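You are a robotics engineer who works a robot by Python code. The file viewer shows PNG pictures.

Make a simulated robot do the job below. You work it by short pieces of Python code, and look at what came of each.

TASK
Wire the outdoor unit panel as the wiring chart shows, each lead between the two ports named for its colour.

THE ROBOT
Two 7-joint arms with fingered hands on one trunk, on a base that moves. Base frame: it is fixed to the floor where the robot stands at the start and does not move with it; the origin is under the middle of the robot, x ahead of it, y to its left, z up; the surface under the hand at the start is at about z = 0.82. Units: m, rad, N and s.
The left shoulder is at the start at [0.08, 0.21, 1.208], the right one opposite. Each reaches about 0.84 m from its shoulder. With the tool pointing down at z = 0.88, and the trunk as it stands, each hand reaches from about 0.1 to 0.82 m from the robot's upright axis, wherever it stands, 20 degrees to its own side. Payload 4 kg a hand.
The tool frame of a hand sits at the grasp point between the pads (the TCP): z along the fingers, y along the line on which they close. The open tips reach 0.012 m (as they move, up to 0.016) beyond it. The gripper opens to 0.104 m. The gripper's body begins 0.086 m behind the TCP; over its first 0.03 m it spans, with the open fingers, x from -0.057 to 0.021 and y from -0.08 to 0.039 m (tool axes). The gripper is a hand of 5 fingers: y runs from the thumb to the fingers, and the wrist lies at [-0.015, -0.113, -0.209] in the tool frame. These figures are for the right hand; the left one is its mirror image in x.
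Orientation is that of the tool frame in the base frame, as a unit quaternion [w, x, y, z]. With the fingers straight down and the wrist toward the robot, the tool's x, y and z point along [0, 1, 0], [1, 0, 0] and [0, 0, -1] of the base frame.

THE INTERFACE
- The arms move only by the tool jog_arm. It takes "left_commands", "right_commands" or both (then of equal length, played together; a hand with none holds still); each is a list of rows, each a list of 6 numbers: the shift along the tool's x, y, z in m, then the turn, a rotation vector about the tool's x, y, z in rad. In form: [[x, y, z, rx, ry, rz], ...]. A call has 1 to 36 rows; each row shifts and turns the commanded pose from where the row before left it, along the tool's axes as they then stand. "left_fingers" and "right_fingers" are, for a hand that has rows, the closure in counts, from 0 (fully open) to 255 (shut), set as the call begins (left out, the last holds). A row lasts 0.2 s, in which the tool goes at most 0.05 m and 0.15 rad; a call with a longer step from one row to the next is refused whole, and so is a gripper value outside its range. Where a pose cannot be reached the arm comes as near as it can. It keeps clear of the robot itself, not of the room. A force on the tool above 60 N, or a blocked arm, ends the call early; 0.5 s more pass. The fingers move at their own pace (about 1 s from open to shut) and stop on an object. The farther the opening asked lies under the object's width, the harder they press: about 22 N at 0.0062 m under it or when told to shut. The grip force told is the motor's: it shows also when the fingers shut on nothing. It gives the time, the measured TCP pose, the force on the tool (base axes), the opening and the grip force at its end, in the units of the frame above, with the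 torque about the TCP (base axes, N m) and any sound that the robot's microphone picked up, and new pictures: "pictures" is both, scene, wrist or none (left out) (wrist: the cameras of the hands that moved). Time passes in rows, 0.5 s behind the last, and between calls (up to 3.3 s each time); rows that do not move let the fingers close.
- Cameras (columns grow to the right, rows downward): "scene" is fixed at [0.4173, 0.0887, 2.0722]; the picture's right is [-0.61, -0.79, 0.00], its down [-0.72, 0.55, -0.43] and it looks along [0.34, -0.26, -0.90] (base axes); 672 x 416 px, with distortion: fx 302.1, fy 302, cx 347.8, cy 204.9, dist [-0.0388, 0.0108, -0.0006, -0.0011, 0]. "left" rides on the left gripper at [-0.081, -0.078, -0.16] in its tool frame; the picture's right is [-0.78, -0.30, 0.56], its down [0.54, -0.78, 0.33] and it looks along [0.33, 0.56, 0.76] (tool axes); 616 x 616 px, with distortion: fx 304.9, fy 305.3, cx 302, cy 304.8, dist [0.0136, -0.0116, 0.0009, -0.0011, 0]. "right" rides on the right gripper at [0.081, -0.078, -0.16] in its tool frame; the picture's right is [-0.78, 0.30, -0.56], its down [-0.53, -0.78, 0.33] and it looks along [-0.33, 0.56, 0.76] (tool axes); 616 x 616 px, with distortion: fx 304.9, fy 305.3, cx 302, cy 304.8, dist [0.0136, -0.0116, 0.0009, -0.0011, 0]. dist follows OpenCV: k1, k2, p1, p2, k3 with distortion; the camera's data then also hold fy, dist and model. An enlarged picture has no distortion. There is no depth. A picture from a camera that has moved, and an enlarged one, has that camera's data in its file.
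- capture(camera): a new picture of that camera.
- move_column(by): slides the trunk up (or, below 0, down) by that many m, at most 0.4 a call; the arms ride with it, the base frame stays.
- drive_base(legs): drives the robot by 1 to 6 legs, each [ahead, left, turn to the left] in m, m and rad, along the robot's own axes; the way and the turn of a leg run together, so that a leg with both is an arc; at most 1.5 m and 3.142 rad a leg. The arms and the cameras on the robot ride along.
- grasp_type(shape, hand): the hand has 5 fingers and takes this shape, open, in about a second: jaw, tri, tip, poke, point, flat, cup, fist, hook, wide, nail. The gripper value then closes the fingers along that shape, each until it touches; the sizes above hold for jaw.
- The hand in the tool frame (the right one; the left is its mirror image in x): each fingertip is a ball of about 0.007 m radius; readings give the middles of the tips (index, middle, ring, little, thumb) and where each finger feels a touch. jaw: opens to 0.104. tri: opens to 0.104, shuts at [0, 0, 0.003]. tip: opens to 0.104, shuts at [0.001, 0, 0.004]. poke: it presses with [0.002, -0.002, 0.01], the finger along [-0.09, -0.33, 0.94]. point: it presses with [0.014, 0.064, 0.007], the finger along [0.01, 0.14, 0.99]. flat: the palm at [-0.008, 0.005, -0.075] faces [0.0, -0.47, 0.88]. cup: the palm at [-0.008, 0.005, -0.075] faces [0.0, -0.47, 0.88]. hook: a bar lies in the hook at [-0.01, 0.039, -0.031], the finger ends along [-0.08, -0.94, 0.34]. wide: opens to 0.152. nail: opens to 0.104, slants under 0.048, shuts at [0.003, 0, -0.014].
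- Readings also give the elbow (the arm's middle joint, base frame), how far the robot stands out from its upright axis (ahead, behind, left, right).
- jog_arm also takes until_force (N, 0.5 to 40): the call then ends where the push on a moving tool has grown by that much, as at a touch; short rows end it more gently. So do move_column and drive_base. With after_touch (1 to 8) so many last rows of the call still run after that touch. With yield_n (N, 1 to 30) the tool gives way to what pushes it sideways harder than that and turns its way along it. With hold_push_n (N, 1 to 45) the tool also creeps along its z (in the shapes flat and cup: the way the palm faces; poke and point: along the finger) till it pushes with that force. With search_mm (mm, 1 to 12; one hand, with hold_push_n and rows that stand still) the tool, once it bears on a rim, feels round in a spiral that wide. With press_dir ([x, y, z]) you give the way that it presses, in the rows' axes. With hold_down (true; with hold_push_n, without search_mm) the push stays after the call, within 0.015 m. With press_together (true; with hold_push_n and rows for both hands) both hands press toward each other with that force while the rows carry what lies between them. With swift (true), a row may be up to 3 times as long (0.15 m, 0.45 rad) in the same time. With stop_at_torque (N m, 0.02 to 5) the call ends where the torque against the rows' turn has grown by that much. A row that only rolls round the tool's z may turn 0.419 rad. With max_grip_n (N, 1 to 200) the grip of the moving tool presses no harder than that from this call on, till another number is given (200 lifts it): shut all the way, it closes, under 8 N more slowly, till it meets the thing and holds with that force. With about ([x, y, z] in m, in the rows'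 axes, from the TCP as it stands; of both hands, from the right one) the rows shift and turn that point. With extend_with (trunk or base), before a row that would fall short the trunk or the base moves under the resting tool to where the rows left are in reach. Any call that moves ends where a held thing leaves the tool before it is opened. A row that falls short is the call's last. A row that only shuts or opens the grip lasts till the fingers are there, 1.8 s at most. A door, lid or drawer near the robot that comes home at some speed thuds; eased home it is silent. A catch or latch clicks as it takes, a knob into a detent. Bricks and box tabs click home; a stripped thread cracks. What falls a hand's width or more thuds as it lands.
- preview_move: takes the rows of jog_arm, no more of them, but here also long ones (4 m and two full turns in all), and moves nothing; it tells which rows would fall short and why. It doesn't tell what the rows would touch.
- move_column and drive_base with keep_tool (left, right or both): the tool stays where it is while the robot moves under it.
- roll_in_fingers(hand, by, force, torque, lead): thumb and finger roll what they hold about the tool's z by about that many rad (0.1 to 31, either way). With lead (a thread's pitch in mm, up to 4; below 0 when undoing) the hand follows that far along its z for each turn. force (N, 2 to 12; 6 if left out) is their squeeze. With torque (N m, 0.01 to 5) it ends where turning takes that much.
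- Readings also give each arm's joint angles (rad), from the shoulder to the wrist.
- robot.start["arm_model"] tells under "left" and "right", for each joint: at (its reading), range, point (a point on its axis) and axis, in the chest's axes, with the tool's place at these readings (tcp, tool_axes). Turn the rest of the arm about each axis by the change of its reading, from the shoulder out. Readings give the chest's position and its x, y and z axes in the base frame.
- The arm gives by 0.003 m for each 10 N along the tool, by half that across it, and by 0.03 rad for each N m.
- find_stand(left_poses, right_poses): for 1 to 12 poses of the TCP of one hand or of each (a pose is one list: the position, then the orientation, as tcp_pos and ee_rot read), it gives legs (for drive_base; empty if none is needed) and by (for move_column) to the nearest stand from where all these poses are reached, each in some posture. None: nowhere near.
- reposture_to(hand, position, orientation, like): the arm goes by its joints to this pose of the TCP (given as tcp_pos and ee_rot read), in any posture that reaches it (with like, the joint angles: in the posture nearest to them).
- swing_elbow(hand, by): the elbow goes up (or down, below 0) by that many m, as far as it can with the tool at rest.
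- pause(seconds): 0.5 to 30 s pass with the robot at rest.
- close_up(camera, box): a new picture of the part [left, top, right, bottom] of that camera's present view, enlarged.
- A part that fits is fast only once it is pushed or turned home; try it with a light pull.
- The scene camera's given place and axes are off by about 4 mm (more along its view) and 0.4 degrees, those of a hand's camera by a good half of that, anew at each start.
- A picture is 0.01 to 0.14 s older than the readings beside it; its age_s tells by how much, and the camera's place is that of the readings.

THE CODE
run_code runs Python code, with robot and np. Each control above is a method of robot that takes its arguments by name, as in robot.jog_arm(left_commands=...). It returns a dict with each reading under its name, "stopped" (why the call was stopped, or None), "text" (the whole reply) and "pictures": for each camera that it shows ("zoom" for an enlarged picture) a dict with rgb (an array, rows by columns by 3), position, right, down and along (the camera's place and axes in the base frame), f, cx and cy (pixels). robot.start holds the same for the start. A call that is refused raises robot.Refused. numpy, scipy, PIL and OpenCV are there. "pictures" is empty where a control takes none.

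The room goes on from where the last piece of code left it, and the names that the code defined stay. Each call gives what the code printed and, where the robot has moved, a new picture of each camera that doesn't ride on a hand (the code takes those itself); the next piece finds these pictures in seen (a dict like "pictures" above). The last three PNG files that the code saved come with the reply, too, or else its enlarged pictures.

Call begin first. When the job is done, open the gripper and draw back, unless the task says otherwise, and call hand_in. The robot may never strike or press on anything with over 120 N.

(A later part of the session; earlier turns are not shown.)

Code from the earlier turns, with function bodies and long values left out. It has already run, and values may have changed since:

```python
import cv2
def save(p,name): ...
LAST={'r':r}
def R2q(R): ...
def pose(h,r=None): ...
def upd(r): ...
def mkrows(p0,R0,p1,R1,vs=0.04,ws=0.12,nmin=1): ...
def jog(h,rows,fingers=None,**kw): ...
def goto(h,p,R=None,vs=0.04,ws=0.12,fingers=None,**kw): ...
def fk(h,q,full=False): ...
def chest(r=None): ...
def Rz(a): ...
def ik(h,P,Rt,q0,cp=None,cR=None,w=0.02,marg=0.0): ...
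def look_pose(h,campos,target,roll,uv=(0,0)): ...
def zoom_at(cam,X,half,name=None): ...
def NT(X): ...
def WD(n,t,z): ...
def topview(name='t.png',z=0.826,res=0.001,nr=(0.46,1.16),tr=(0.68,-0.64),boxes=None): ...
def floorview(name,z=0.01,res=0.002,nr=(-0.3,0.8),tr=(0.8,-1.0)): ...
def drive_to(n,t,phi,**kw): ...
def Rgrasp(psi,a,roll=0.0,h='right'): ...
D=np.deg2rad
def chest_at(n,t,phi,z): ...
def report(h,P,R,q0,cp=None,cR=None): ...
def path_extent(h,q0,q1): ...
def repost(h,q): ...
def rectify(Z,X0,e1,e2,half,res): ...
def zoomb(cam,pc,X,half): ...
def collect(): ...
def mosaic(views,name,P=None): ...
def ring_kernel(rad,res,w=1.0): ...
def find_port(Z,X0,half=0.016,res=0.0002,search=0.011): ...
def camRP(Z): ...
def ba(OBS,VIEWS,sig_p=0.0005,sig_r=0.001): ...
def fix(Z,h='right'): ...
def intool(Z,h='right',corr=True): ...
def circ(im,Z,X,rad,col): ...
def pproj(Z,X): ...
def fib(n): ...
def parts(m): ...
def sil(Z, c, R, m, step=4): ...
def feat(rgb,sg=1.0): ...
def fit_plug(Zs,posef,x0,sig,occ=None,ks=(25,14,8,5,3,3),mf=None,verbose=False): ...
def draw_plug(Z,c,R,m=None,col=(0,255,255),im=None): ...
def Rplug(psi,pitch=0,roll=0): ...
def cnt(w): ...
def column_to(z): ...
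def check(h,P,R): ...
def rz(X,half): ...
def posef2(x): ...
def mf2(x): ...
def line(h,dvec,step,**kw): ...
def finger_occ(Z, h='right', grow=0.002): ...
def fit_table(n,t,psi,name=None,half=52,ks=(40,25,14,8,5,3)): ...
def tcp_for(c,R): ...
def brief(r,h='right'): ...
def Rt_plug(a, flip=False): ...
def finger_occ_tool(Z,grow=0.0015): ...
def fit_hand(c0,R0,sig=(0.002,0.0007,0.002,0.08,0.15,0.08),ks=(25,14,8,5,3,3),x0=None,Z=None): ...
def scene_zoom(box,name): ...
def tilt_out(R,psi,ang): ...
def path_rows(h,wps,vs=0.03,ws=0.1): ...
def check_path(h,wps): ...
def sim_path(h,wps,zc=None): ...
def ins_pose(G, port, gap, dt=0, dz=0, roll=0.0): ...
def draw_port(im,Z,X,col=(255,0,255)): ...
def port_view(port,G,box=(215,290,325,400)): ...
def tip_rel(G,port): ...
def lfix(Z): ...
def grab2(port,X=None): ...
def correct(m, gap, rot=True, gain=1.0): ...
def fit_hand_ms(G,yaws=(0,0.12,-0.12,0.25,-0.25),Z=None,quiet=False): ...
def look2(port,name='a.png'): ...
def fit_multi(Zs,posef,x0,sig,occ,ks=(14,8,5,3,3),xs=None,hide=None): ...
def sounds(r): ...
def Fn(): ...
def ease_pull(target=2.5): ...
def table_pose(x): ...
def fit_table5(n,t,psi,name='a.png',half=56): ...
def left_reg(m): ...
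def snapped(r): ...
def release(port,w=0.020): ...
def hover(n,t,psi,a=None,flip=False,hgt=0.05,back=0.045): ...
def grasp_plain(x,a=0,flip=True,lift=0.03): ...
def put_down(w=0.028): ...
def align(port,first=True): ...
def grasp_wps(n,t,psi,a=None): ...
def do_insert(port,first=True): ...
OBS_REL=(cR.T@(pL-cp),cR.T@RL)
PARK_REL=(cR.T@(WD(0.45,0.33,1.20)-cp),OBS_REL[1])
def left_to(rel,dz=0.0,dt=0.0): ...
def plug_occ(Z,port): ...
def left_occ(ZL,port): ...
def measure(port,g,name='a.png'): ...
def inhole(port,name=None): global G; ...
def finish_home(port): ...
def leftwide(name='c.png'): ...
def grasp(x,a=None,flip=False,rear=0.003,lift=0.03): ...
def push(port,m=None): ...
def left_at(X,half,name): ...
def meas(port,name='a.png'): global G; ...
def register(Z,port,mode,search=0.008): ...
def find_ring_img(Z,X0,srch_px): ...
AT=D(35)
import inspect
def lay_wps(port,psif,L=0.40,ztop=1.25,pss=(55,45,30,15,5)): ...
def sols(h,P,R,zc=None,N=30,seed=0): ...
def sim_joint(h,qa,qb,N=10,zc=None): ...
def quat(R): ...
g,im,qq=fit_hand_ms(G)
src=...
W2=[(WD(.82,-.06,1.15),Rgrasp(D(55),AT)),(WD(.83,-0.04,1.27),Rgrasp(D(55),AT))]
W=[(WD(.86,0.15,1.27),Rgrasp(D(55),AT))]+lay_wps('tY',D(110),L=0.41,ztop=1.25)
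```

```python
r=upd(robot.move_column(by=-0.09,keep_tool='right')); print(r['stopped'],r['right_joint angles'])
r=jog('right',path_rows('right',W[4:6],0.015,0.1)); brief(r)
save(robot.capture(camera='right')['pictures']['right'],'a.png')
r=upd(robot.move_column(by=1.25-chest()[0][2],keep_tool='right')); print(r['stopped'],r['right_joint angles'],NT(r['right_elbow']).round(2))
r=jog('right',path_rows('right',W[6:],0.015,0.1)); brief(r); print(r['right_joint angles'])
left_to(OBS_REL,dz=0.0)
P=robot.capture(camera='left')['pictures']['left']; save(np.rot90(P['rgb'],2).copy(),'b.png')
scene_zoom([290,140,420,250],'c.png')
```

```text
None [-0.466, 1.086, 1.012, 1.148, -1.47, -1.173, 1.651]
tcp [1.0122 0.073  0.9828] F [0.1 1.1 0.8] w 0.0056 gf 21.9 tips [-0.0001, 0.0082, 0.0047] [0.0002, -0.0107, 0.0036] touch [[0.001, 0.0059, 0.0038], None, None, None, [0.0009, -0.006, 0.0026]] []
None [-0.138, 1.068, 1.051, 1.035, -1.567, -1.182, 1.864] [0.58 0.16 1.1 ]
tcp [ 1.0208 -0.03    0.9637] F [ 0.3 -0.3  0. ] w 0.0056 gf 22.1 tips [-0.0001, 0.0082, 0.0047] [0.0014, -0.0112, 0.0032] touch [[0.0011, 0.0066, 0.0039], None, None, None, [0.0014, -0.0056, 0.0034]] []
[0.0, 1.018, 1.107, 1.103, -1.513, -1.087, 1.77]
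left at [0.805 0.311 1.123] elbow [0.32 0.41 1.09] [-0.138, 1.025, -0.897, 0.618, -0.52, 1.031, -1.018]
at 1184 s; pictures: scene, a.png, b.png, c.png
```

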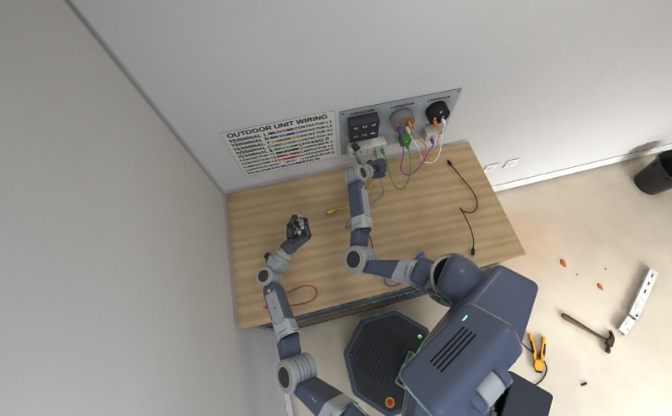

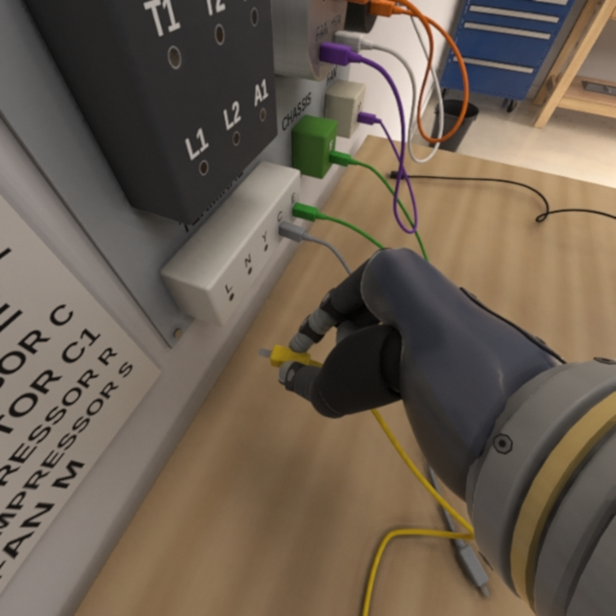

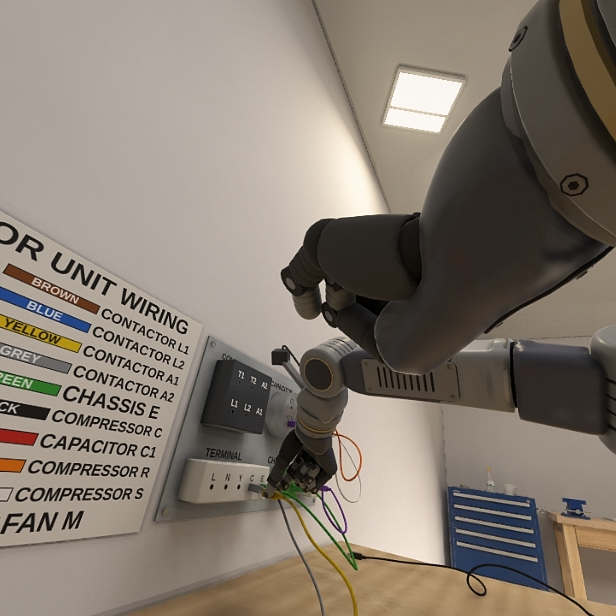

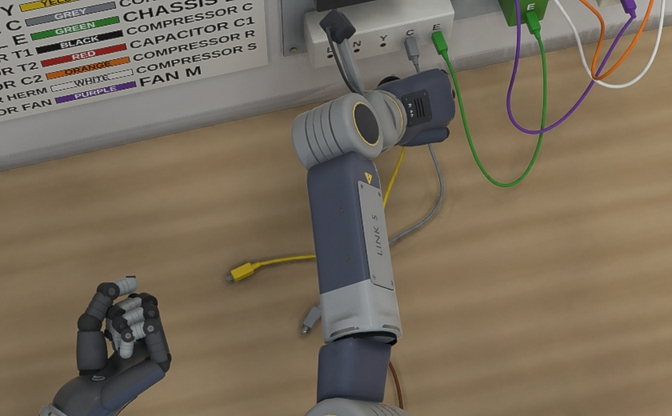

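```python
m=align('tY')
if m is not None:
    save(m['im'],'b.png')
    ok=push('tY',m); print(ok)
    if ok: release('tY',w=0.017)
```

```text
tY tip n,t,z [-18.    2.    2.5] yaw,pitch [0.  3.8] q 0.86 ringR 0.82/1.4 ringL 0.85/1.2 c_tool [2.4 0.2 7.7]
tY tip n,t,z [-7.7 -0.2 -0.3] yaw,pitch [0.2 0.1] q 0.84 ringR 0.70/0.7 ringL 0.84/0.0 c_tool [2.3 0.4 8.1]
tY tip n,t,z [-4.4  0.7 -0.1] yaw,pitch [-0.4  0.1] q 0.85 ringR 0.66/0.9 ringL 0.83/0.0 c_tool [ 2.8 -0.3  6.7]
tY tip n,t,z [-4.5  0.5 -0.1] yaw,pitch [0.2 0. ] q 0.82 ringR 0.65/0.4 ringL 0.84/0.0 c_tool [2.3 0.4 8. ]
 depth 1.5 lat -0.7 0.8 yaw,pitch,roll [ 0.4  0.3 -1.8] q 0.87 F [-2.7 -0.3 -1.1] gf 21.6 []
 depth 4.1 lat 0.3 0.1 yaw,pitch,roll [ 0.6 -1.1 -2.2] q 0.89 F [-3.7 -0.7  0.8] gf 22.4 []
 depth 3.5 lat -1.1 -0.4 yaw,pitch,roll [ 1.4 -1.6 -2.5] q 0.91 F [-6.4 -0.7  1.5] gf 22.1 []
 depth 5.4 lat 0.2 -0.7 yaw,pitch,roll [ 1.3 -2.  -2.8] q 0.89 F [-10.6  -1.1   1.8] gf 22.5 []
 SNAP [-9.8 -0.5  1. ]
 home F [-9.4 -1.   1.3]
True
pull F [3.2 0.1 0.5] steps 2 tcp [ 1.0715 -0.0303  0.9656]
tcp [ 1.072  -0.0304  0.966 ] F [0.5 0.9 0.5] w 0.0203 gf 0.0 tips [0.001, 0.016, 0.0037] [-0.0003, -0.0163, 0.0035] touch None []
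pulled back mm 2.9 []
at 1207 s; pictures: scene, b.png, a.png
```

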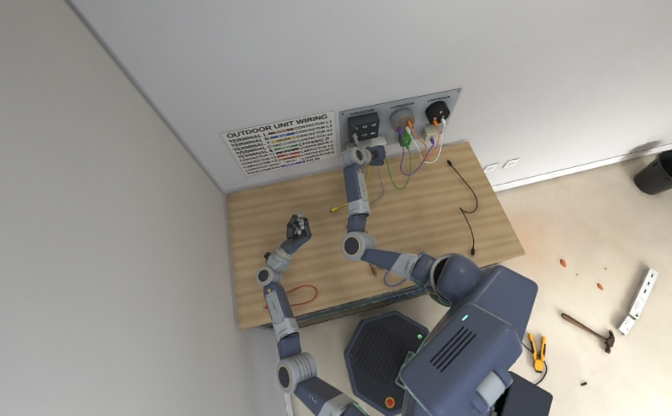

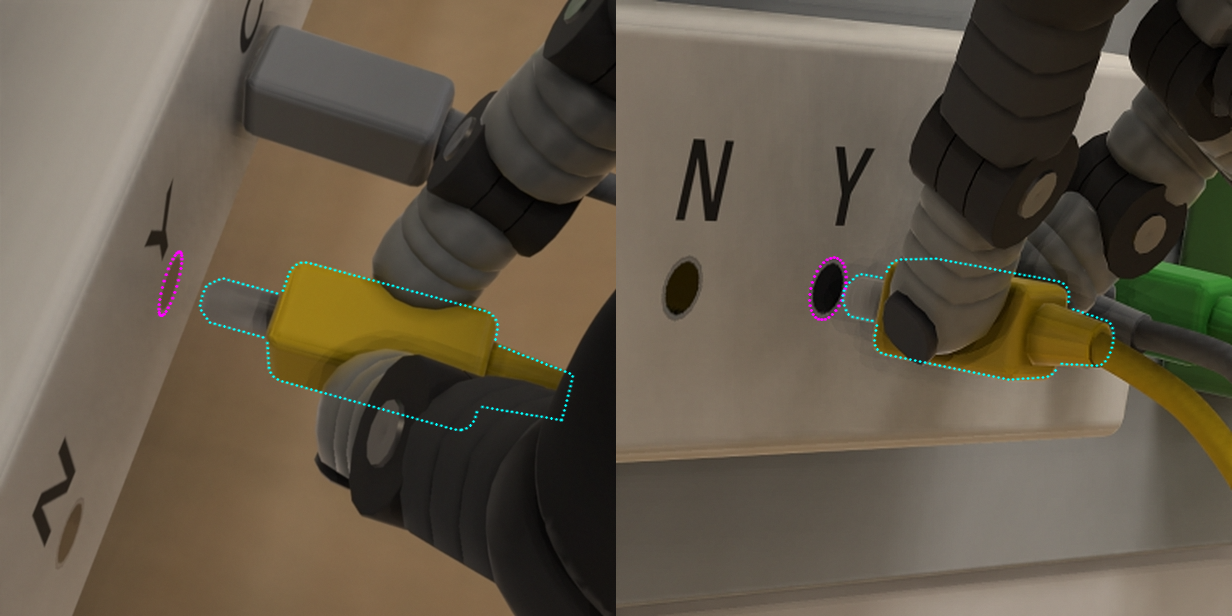

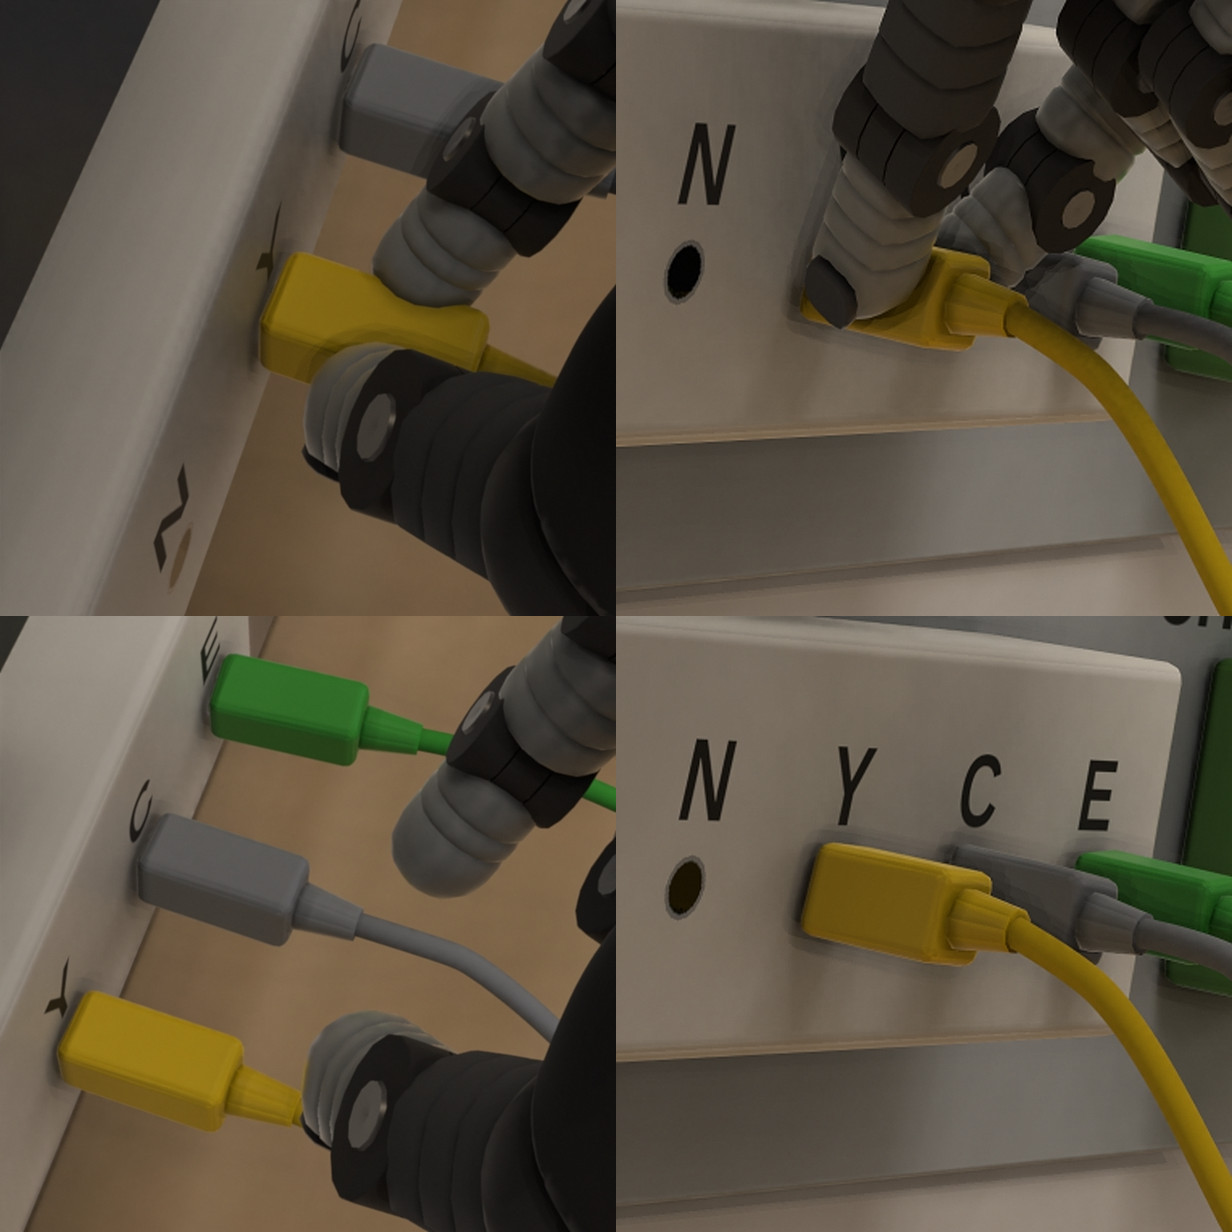

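```python
r=goto('right',WD(0.95,-0.02,1.08),Rgrasp(D(10),D(35)),vs=0.025)
left_to(PARK_REL)
column_to(1.35)
r=goto('right',WD(0.85,0.33,1.12),Rgrasp(D(60),D(20))); print(r['right_joint angles'])
o=topview('t.png',nr=(0.48,1.12),tr=(0.3,-0.35),res=0.0007)
```

```text
left at [0.446 0.333 1.203] elbow [0.01 0.37 1.01] [1.436, 0.653, -1.506, 2.032, -0.794, 1.164, -0.4]
[-0.668, 1.114, 1.035, 1.281, -1.292, -1.25, 1.052]
at 1219 s; pictures: scene, t.png
```

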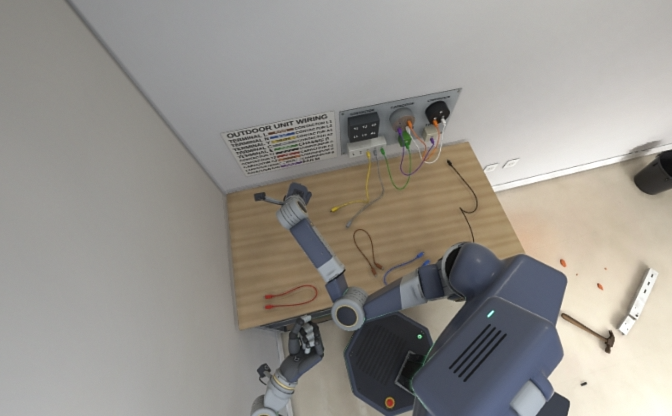

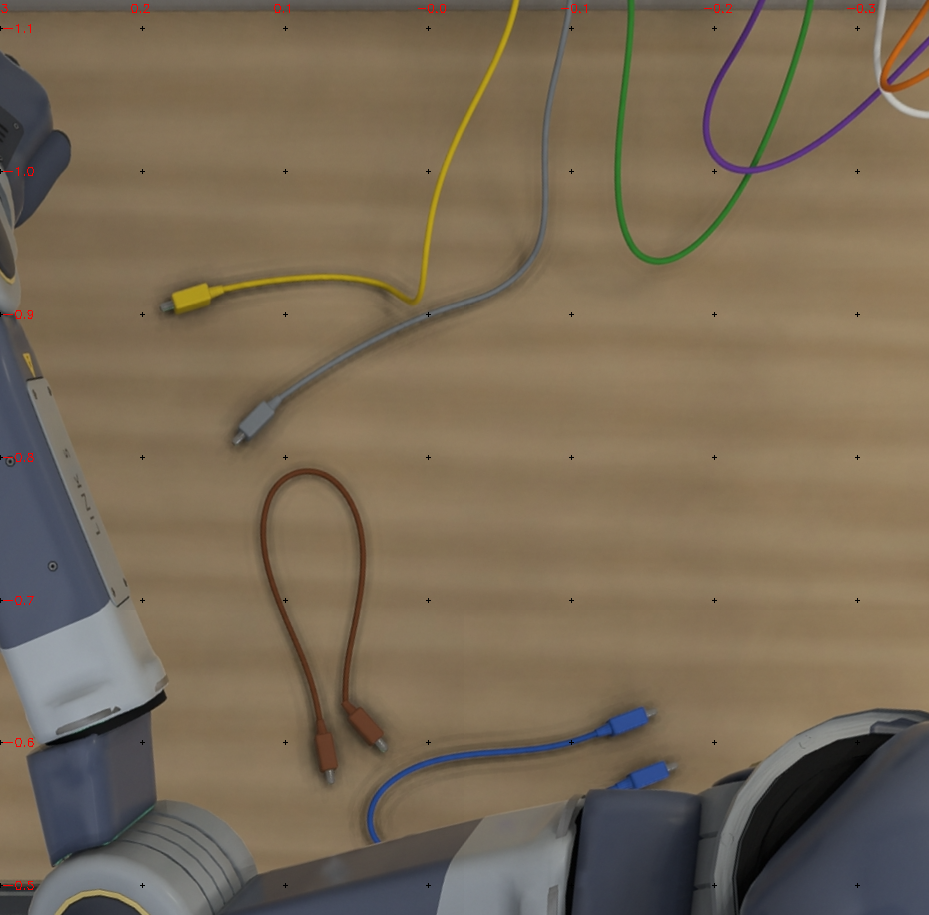

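```python
r=goto('right',WD(0.78,0.12,1.05),Rgrasp(D(70),D(10))); 
column_to(1.41); print(LAST['r']['right_joint angles'],NT(pose('right')[0]))
W=[(WD(.72,0.0,1.0),Rgrasp(D(90),0)),(WD(.64,-.12,.90),Rgrasp(D(112),0)),(WD(.615,-.142,.835),Rgrasp(D(112),0)),(WD(.68,-.12,.865),Rgrasp(D(150),0)),(WD(.78,-.07,.865),Rgrasp(D(195),0)),(WD(.78,-.07,.835),Rgrasp(D(195),0))]
sim_path('right',W); print(check_path('right',W))
```

```text
[-0.908, 0.691, 1.408, 1.995, -0.813, -1.33, 0.368] [0.7808 0.1197 1.1086]
[-1.3   0.59  2.31  2.08 -0.19 -1.04 -0.41] 0.0 0.0 [0.33 0.09 1.17] [ 0.61 -0.01  1.21]
[-0.41  0.56  2.57  1.8   0.33 -1.47 -1.86] 0.0 0.001 [0.48 0.11 1.16] [ 0.54 -0.18  1.11]
[-0.16  0.5   2.57  1.54  0.31 -1.42 -2.11] 0.0 0.0 [0.52 0.08 1.15] [ 0.52 -0.2   1.04]
[ 0.02  0.34  1.88  1.42  0.22 -1.67 -2.13] 0.0 0.0 [0.49 0.03 1.13] [ 0.64 -0.23  1.07]
[ 0.57  0.67  1.25  0.85 -0.31 -1.72 -2.53] 0.0 0.0 [0.6  0.01 1.17] [ 0.82 -0.18  1.07]
[ 0.65  0.67  1.23  0.7  -0.33 -1.61 -2.54] 0.0 0.0 [ 0.61 -0.01  1.17] [ 0.82 -0.18  1.04]
True
at 1222 s; pictures: scene
```

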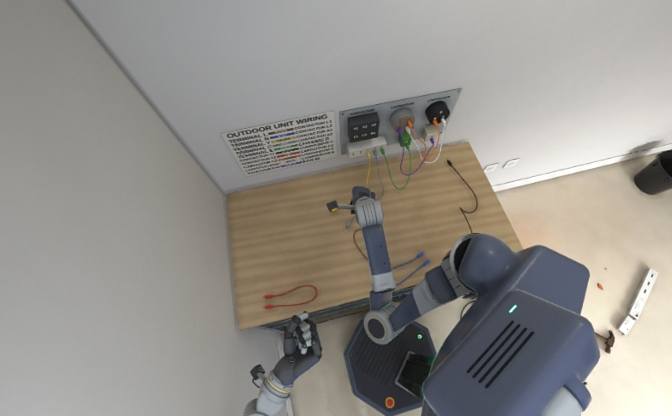

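```python
r=goto('right',*W[0]); print(r['right_joint angles'])
r=hover(.617,-.139,D(-68),a=0,flip=True,hgt=0.05)
x,im=fit_table5(.617,-.139,D(-68),'a.png'); print(x)
save(robot.capture(camera='right')['pictures']['right'],'b.png')
```

```text
[-1.456, 0.52, 2.382, 2.087, -0.183, -1.065, -0.281]
q [-0.23, 0.436, 2.494, 1.662, 0.36, -1.522, -1.927] elbow [0.5  0.07 1.15]
flat fit [ 0.6198 -0.1323] -69.7 q 0.86 | free [ 0.6195 -0.1322] [-69.2  -1.4  -3.5] q 0.89
[ 0.6198 -0.1323 -1.2166]
at 1226 s; pictures: scene, a.png, b.png
```

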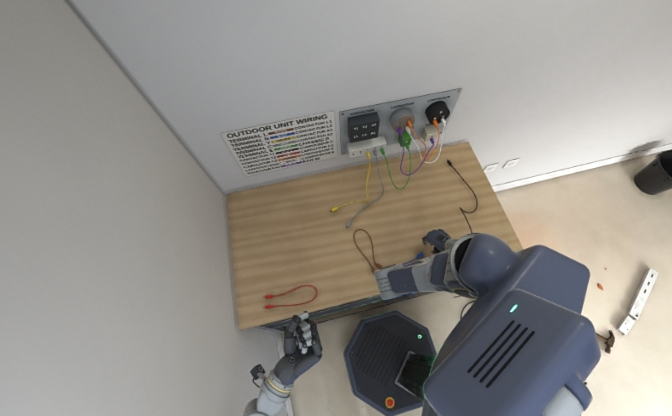

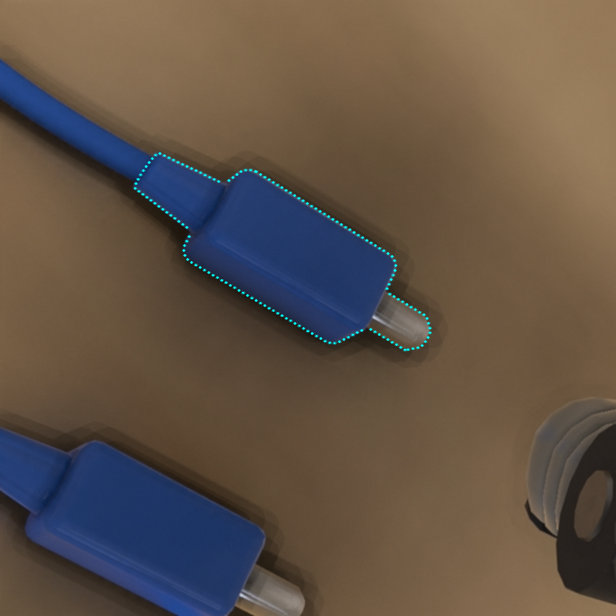

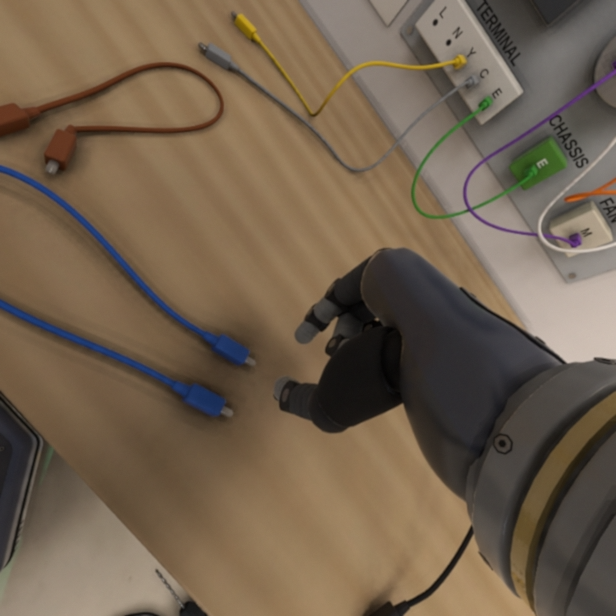

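```python
jog('right',[[0]*6]*3,fingers=cnt(0.022))
ok=grasp_plain(x,a=0,flip=True,lift=0.03); print(ok)
if ok:
    W=[(WD(.66,-.125,.865),Rgrasp(D(140),0)),(WD(.72,-.10,.865),Rgrasp(D(175),0)),(WD(.79,-.07,.865),Rgrasp(D(200),0))]
    if check_path('right',W):
        for w in W:
            r=goto('right',*w,vs=0.015,ws=0.1); print(r['right_joint angles'],r['stopped'])
        save(robot.capture(camera='right')['pictures']['right'],'b.png')
```

```text
STOPPED: stopped in row 8 (right hand): the force on the tool changed by as much as was asked; the commanded pose now lies on the row's line, as far along as the tool got
tcp [ 0.6189 -0.1328  0.8326] F [-0.5  0.6  0.9] w 0.0204 gf 0.1 tips [0.0005, 0.0182, 0.0043] [-0.0003, -0.0192, 0.003] touch [[0.0032, 0.02, 0.0123], None, None, None, None] []
tcp [ 0.6193 -0.1328  0.8631] F [-0.6  0.1  0.3] w 0.0049 gf 22.0 tips [0.0008, 0.0085, 0.0035] [-0.0011, -0.0106, 0.0015] touch [[0.0015, 0.0055, 0.0042], None, None, None, [-0.0007, -0.0077, 0.003]] []
True
[-0.014, 0.452, 2.147, 1.503, 0.138, -1.641, -2.203] None
[0.398, 0.431, 1.386, 1.199, 0.017, -1.768, -2.354] None
[0.651, 0.658, 1.049, 0.763, -0.215, -1.721, -2.515] None
at 1241 s; pictures: scene, a.png, b.png
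```

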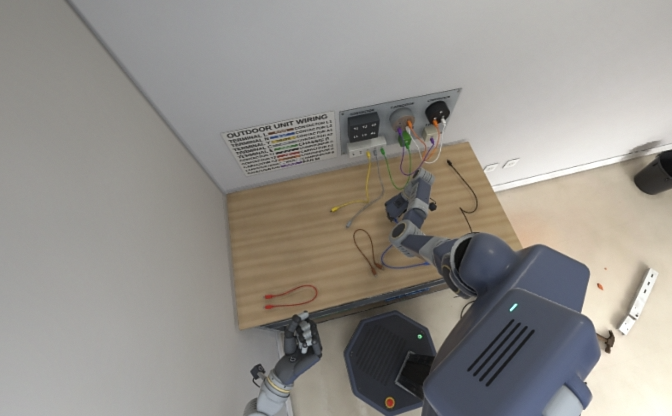

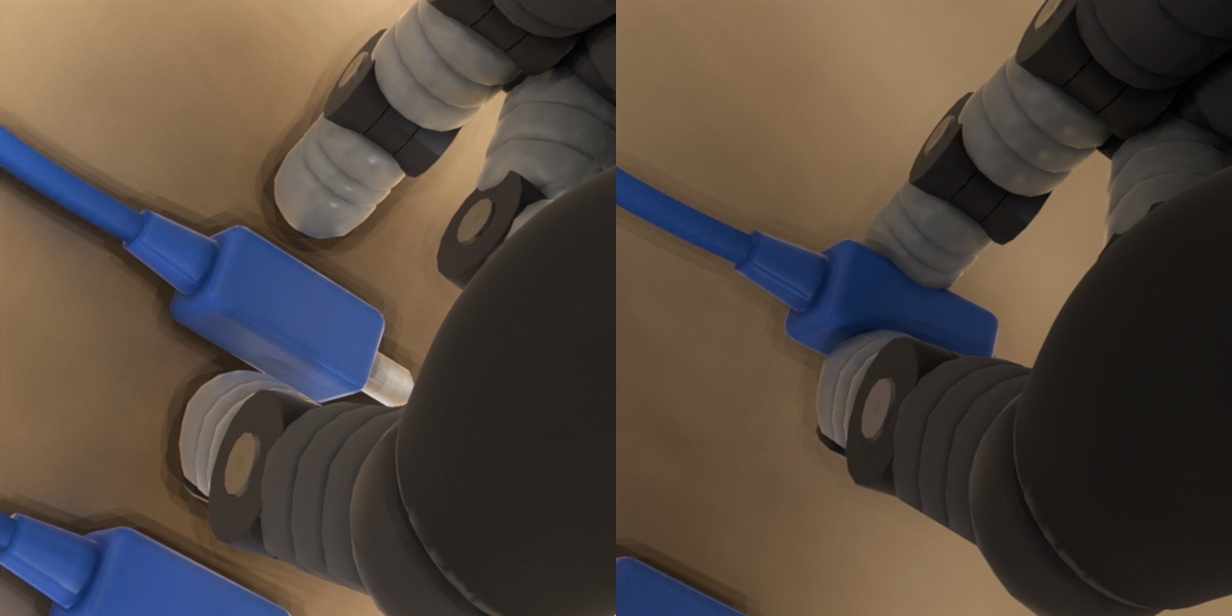

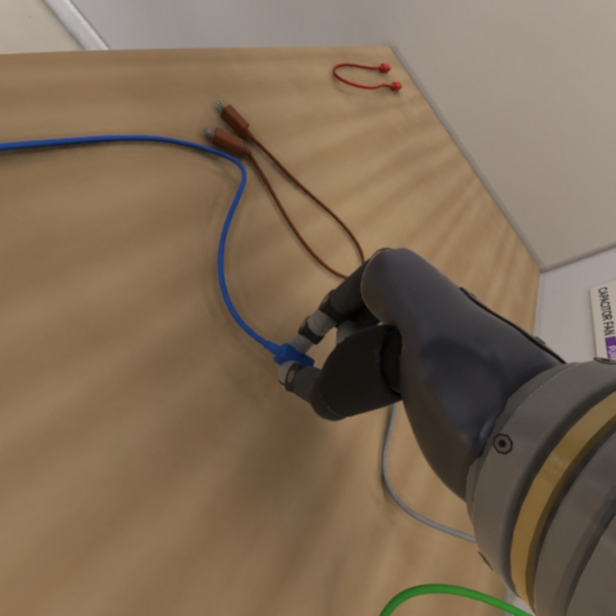

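```python
put_down()
W=[(WD(.78,-.05,.96),Rgrasp(D(140),0)),(WD(.77,-.05,.96),Rgrasp(D(70),D(10))),(WD(.76,-.06,.94),Rgrasp(D(20),D(30)))]
sim_path('right',W+grasp_wps(.79,-.07,D(10)))
if check_path('right',W):
    for w in W:
        r=goto('right',*w); print(r['right_joint angles'],r['stopped'])
    save(robot.capture(camera='right')['pictures']['right'],'b.png')
```

```text
STOPPED: stopped in row 8 (right hand): the force on the tool changed by as much as was asked; the commanded pose now lies on the row's line, as far along as the tool got
tcp [ 0.7898 -0.0702  0.8326] F [-0.5 -0.8  2.2] w 0.0053 gf 21.9 tips [0.0008, 0.0085, 0.0035] [-0.0001, -0.0102, 0.002] touch [[0.0011, 0.006, 0.0056], None, None, None, [0.0001, -0.0059, 0.0025]] []
[ 0.01  0.79  1.84  1.61 -0.16 -1.63 -1.92] 0.0 0.0 [0.57 0.11 1.2 ] [ 0.72 -0.15  1.17]
[-0.11  1.27  2.43  1.86 -0.04 -0.86 -1.49] 0.0 0.0 [0.6  0.18 1.34] [ 0.65 -0.06  1.16]
[-0.43  1.17  2.57  1.76  0.62 -0.34 -0.94] 0.0 0.0 [0.52 0.22 1.31] [0.61 0.01 1.11]
[-0.72  0.87  2.54  1.54  0.92 -0.04 -0.7 ] 0.0 0.0 [0.44 0.19 1.23] [0.59 0.01 1.05]
[-0.67  0.66  2.32  1.22  0.93  0.18 -0.56] 0.0 0.0 [0.44 0.14 1.18] [0.64 0.02 0.99]
[-0.051, 0.588, 1.698, 1.616, 0.058, -1.642, -1.721] None
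[-0.311, 1.079, 2.313, 1.859, -0.045, -0.883, -1.159] None
[-0.419, 1.168, 2.566, 1.761, 0.611, -0.333, -0.934] None
at 1256 s; pictures: scene, b.png
```

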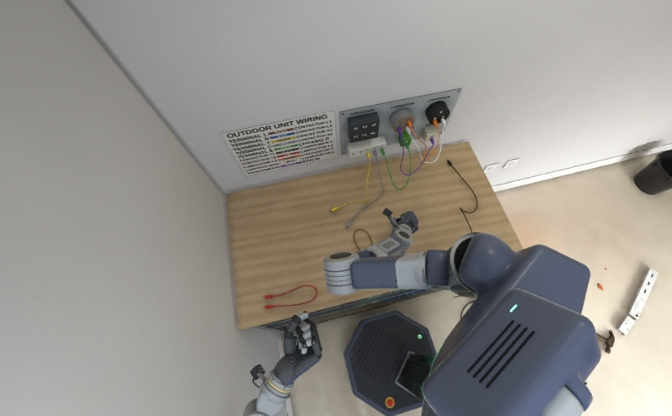

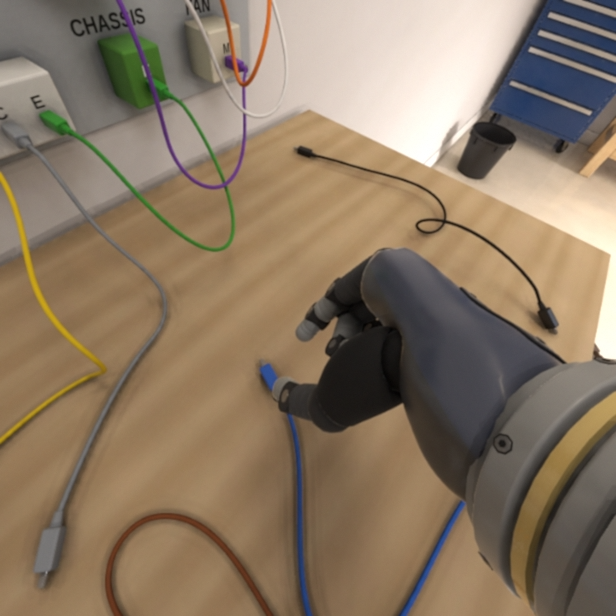

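```python
def backp(pic,uv,z=0.826):
    K=np.array([[pic['f'],0,pic['cx']],[0,pic.get('fy',pic['f']),pic['cy']],[0,0,1]]); dist=np.array(pic.get('dist',[0,0,0,0,0]),float)
    u=cv2.undistortPoints(np.array([[uv]],float),K,dist)[0,0]
    d=np.array(pic['along'])+u[0]*np.array(pic['right'])+u[1]*np.array(pic['down']); o=np.array(pic['position'])
    return NT(o+d*(z-o[2])/d[2])
pc=robot.capture(camera='right')['pictures']['right']
a=backp(pc,(262,362)); b=backp(pc,(268,376)); c=backp(pc,(292,420)); print(a,b,c,np.rad2deg(np.arctan2(*(a-c)[[1,0]])))
ps=np.arctan2(*(a-c)[[1,0]])
x,im=fit_table5(b[0],b[1],ps,'a.png',half=40); print(x)
for zc in (1.41,1.33):
    sim_path('right',grasp_wps(x[0],x[1],x[2]),zc)
print(check_path('right',grasp_wps(x[0],x[1],x[2])))
```

```text
[ 0.8081 -0.0844  0.826 ] [ 0.7937 -0.077   0.826 ] [ 0.7489 -0.0591  0.826 ] -23.18215389110753
flat fit [ 0.7911 -0.0745] -21.5 q 0.54 | free [ 0.7909 -0.0739] [-22.6  -0.7  -6.7] q 0.84
[ 0.7909 -0.0739 -0.3938 -0.0125 -0.1172]
[-0.51  1.01  2.38  1.26  0.64  0.63 -0.21] 0.0 0.0 [0.49 0.2  1.26] [0.67 0.1  1.05]
[-0.29  0.84  2.23  0.93  0.6   0.71 -0.13] 0.0 0.0 [0.53 0.16 1.22] [0.71 0.08 0.99]
[-0.54  1.24  2.37  1.55  0.65  0.57 -0.38] 0.0 0.0 [0.49 0.23 1.25] [0.67 0.1  1.05]
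[-0.38  1.07  2.3   1.28  0.63  0.61 -0.34] 0.0 0.0 [0.52 0.2  1.2 ] [0.71 0.08 0.99]
True
at 1256 s; pictures: scene, a.png
```

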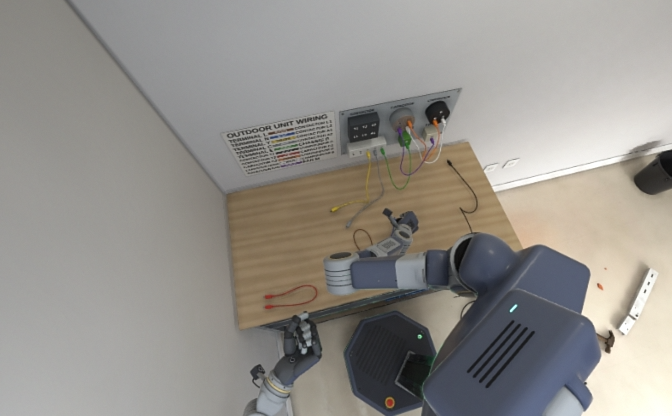

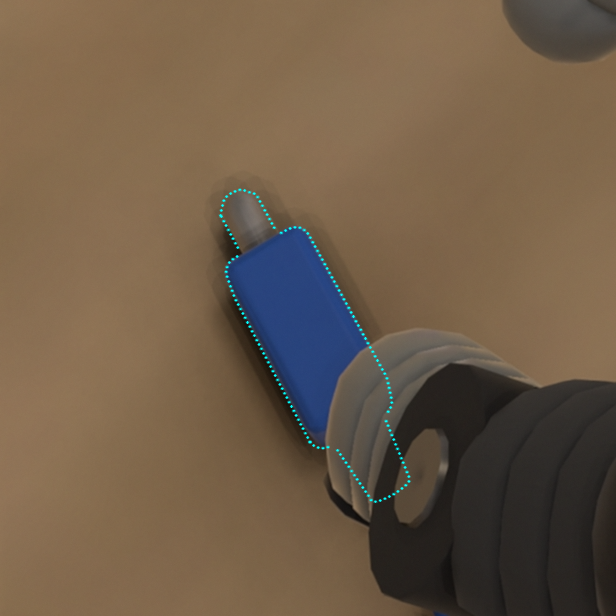

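```python
r=hover(x[0],x[1],x[2],back=0.035)
x,im=fit_table5(x[0],x[1],x[2],'b.png'); print(x)
G=grasp(x); print(G is not None, LAST['r']['right_joint angles'])
```

```text
q [-0.576, 0.897, 2.246, 1.232, 0.915, 0.707, -0.346] elbow [0.46 0.19 1.24]
flat fit [ 0.7917 -0.0749] -21.5 q 0.48 | free [ 0.7916 -0.074 ] [-22.8  -1.1  -9.8] q 0.95
[ 0.7916 -0.074  -0.3977 -0.02   -0.1702]
STOPPED: stopped in row 7 (right hand): the force on the tool changed by as much as was asked; the commanded pose now lies on the row's line, as far along as the tool got
tcp [ 0.7874 -0.072   0.8323] F [-0.5 -1.2  1. ] w 0.0284 gf 0.1 tips [-0.0003, 0.0204, 0.0044] [0.0003, -0.0207, 0.0031] touch [None, None, None, None, [-0.0052, -0.0228, 0.0109]] []
before closing: ahead of pinch 3.5 side 0.6 dpsi 1.2 q 0.60
tcp [ 0.786  -0.0718  0.8624] F [-0.3  0.6  0.4] w 0.0046 gf 22.0 tips [0.0008, 0.0081, 0.0044] [0.0, -0.0122, 0.0017] touch [[0.0007, 0.0031, 0.0042], None, None, None, [0.0013, -0.0081, 0.0018]] []
hand: c [ 1.4 -0.1  9.1] roll,pitch(dn),yaw [-3.5 -1.5  5.2] q 0.89
True [-0.433, 0.84, 2.154, 1.089, 0.894, 0.73, -0.326]
at 1268 s; pictures: scene, b.png, a.png
```

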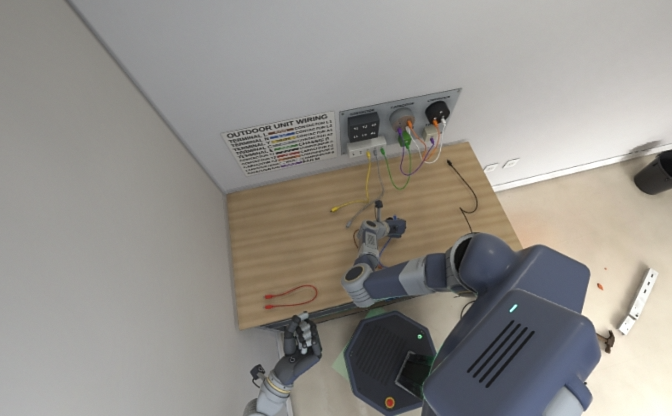

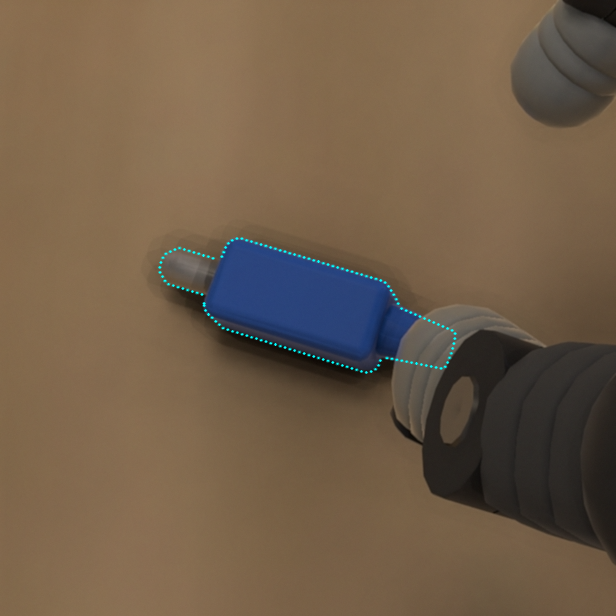

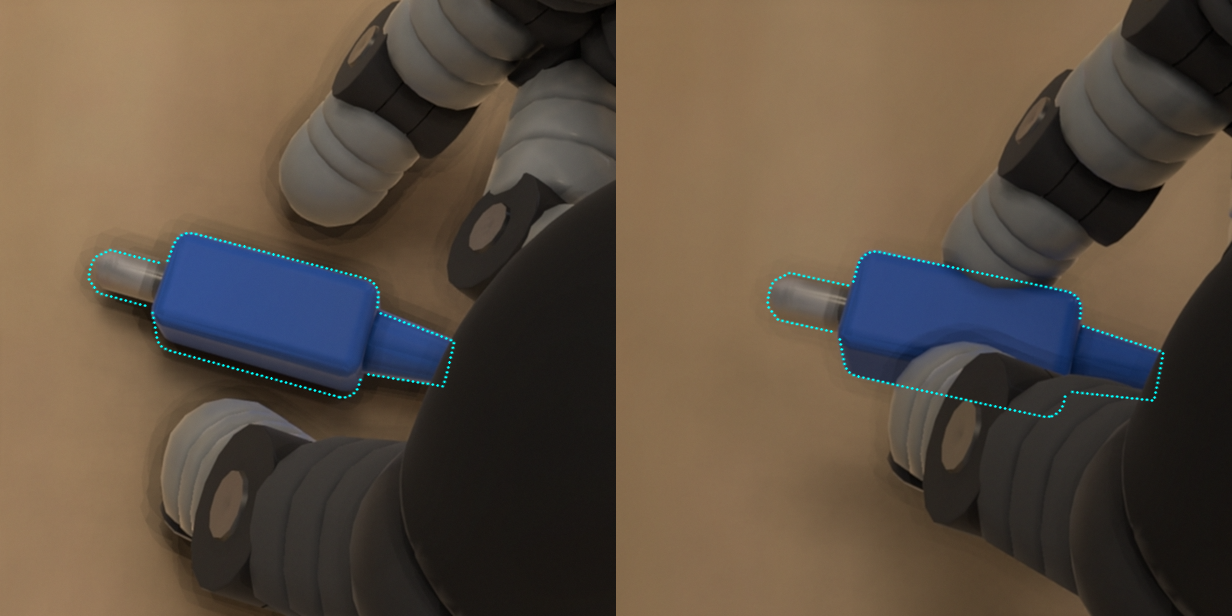

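```python
W0=[(WD(.78,-.07,.95),Rgrasp(D(0),AT)),(WD(.78,-.07,1.05),Rgrasp(D(25),AT)),(WD(.80,-.06,1.15),Rgrasp(D(45),AT)),(WD(.83,-0.03,1.27),Rgrasp(D(55),AT))]
W=[(WD(.88,0.15,1.27),Rgrasp(D(55),AT))]+lay_wps('tN',D(101),L=0.41,ztop=1.25)
for P,R in W: print(NT(P).round(3))
sim_path('right',W0+W); print(check_path('right',W0+W[:4]))
```

```text
[0.88 0.15 1.27]
[0.972 0.403 1.25 ]
[0.977 0.374 1.19 ]
[0.993 0.295 1.12 ]
[1.012 0.197 1.04 ]
[1.029 0.109 0.985]
[1.02  0.001 0.965]
[-0.51  1.13  2.42  1.63  0.69  0.11 -0.65] 0.0 0.0 [0.49 0.22 1.3 ] [0.65 0.04 1.11]
[-0.39  1.34  2.41  2.07  0.22 -0.59 -0.67] 0.0 0.0 [0.53 0.23 1.36] [ 0.61 -0.02  1.21]
[-0.21  1.5   2.06  2.26 -0.27 -1.08 -0.73] 0.0 0.0 [0.58 0.21 1.4 ] [ 0.63 -0.07  1.31]
[-0.23  1.79  1.59  2.22 -0.88 -1.21 -0.58] 0.0 0.0 [0.57 0.21 1.48] [ 0.66 -0.07  1.43]
[-0.66  1.69  1.58  1.87 -1.19 -0.78  0.19] 0.0 0.0 [0.45 0.25 1.45] [0.71 0.11 1.43]
[-0.35  1.45  1.21  0.65 -1.67 -0.94  1.48] 0.0 0.0 [0.54 0.23 1.37] [0.8  0.36 1.41]
[-0.33  1.33  1.17  0.62 -1.74 -0.97  1.75] 0.0 0.0 [0.54 0.22 1.34] [0.8  0.36 1.35]
[-0.27  1.2   1.16  0.61 -1.79 -1.02  2.02] 0.0 0.0 [0.55 0.2  1.3 ] [0.82 0.33 1.28]
[-0.09  1.08  1.13  0.47 -1.85 -1.06  2.32] 0.0 0.0 [0.58 0.16 1.26] [0.85 0.27 1.2 ]
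[ 0.14  1.04  1.08  0.26 -1.92 -1.07  2.54] 0.0 0.0 [0.62 0.12 1.25] [0.89 0.21 1.15]
[ 0.13  0.9   1.17  0.58 -1.82 -0.92  2.36] 0.0 0.0 [0.6  0.1  1.22] [0.89 0.11 1.13]
True
at 1268 s; pictures: scene
```

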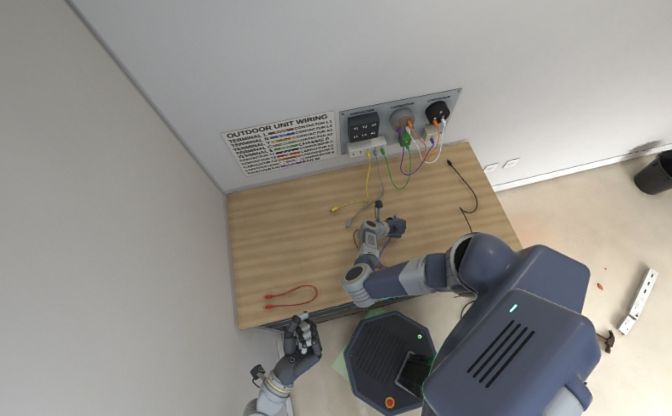

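```python
r=jog('right',path_rows('right',W0[:2],0.02,0.1)); print(r['right_joint angles'],NT(r['right_elbow']).round(2))
r=upd(robot.swing_elbow(hand='right',by=-0.12)); print(r['right_joint angles'],NT(r['right_elbow']).round(2))
save(robot.capture(camera='right')['pictures']['right'],'a.png')
if check_path('right',W0[2:]):
    r=jog('right',path_rows('right',W0[2:],0.02,0.1)); brief(r); print(r['right_joint angles'],NT(r['right_elbow']).round(2)); r=upd(robot.pause(seconds=1.0))
    save(robot.capture(camera='right')['pictures']['right'],'b.png')
```

```text
[-0.237, 1.473, 2.499, 2.089, 0.365, -0.661, -0.991] [0.58 0.21 1.4 ]
[-0.681, 1.068, 2.283, 2.087, -0.138, -0.585, 0.033] [0.44 0.22 1.28]
tcp [ 0.832  -0.0319  1.2703] F [-0.4  0.4 -0.4] w 0.0047 gf 21.8 tips [0.0008, 0.0081, 0.0044] [0.0012, -0.0122, 0.0021] touch [[0.0014, 0.0043, 0.0038], None, None, None, [0.0012, -0.0083, 0.0029]] []
[-0.129, 1.194, 1.265, 2.215, -0.63, -1.649, -0.147] [0.59 0.18 1.3 ]
at 1276 s; pictures: scene, a.png, b.png
```

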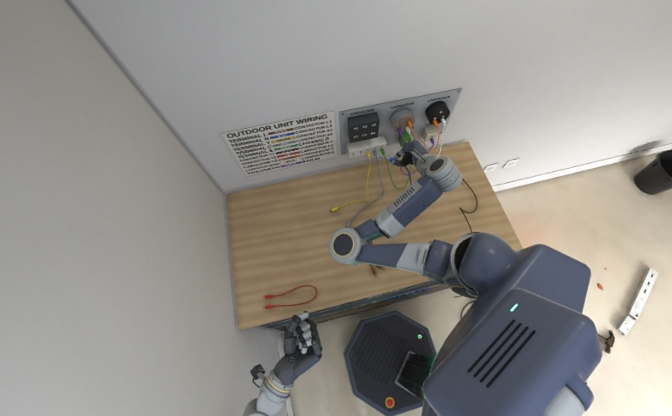

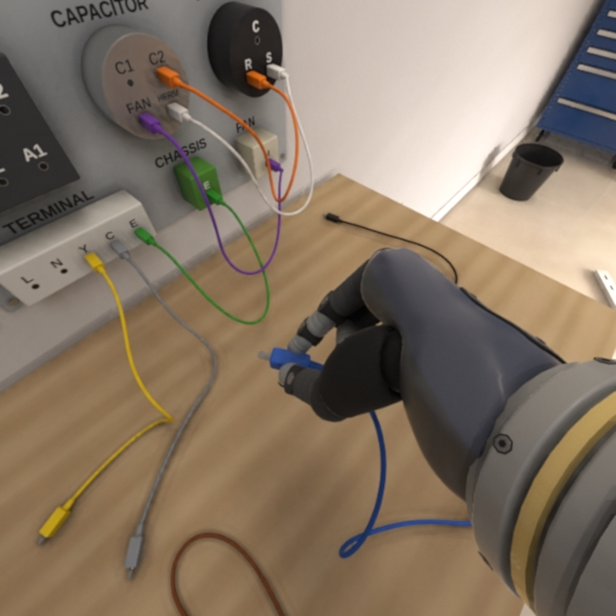

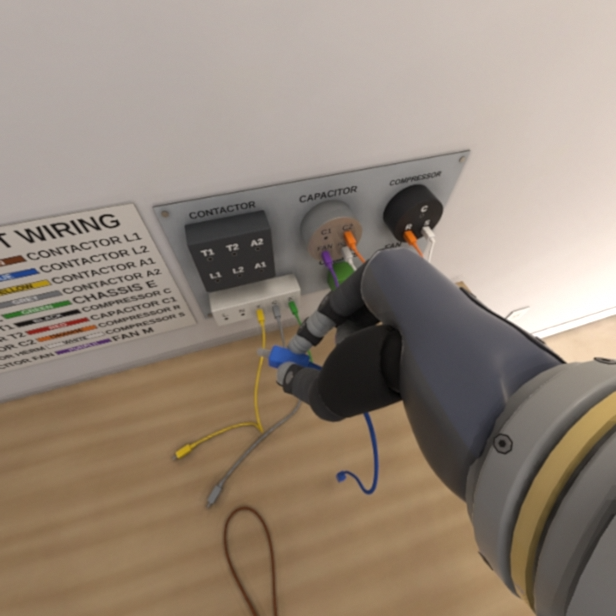

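```python
if check_path('right',W):
    r=jog('right',path_rows('right',W[:2],0.025,0.1)); r=upd(robot.pause(seconds=2.0)); print(r['right_joint angles'],NT(r['right_elbow']).round(2))
    r=jog('right',path_rows('right',W[2:4],0.015,0.1)); brief(r); print(r['right_joint angles'],NT(r['right_elbow']).round(2))
    save(robot.capture(camera='right')['pictures']['right'],'a.png')
    r=upd(robot.move_column(by=-0.08,keep_tool='right')); print(r['stopped'],r['right_joint angles'])
    r=jog('right',path_rows('right',W[4:5],0.015,0.1)); brief(r)
    save(robot.capture(camera='right')['pictures']['right'],'b.png')
```

```text
[-0.319, 1.351, 0.916, 0.689, -1.381, -1.04, 1.473] [0.54 0.21 1.34]
tcp [0.9929 0.2978 1.1213] F [ 0.2 -0.6  0.9] w 0.0045 gf 21.9 tips [0.0008, 0.0081, 0.0044] [0.0012, -0.0122, 0.0021] touch [[0.0012, 0.0044, 0.0045], None, None, None, [0.0006, -0.0077, 0.0036]] []
[-0.236, 1.129, 0.885, 0.637, -1.531, -1.108, 1.993] [0.56 0.18 1.27]
None [-0.278, 1.25, 0.922, 0.744, -1.555, -1.192, 1.831]
tcp [1.0107 0.1964 1.0395] F [-0.4  0.2  0.1] w 0.0045 gf 21.9 tips [0.0008, 0.0081, 0.0044] [0.0012, -0.0122, 0.0021] touch [[0.0002, 0.0044, 0.0038], None, None, None, [0.0012, -0.0075, 0.0025]] []
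at 1294 s; pictures: scene, a.png, b.png
```

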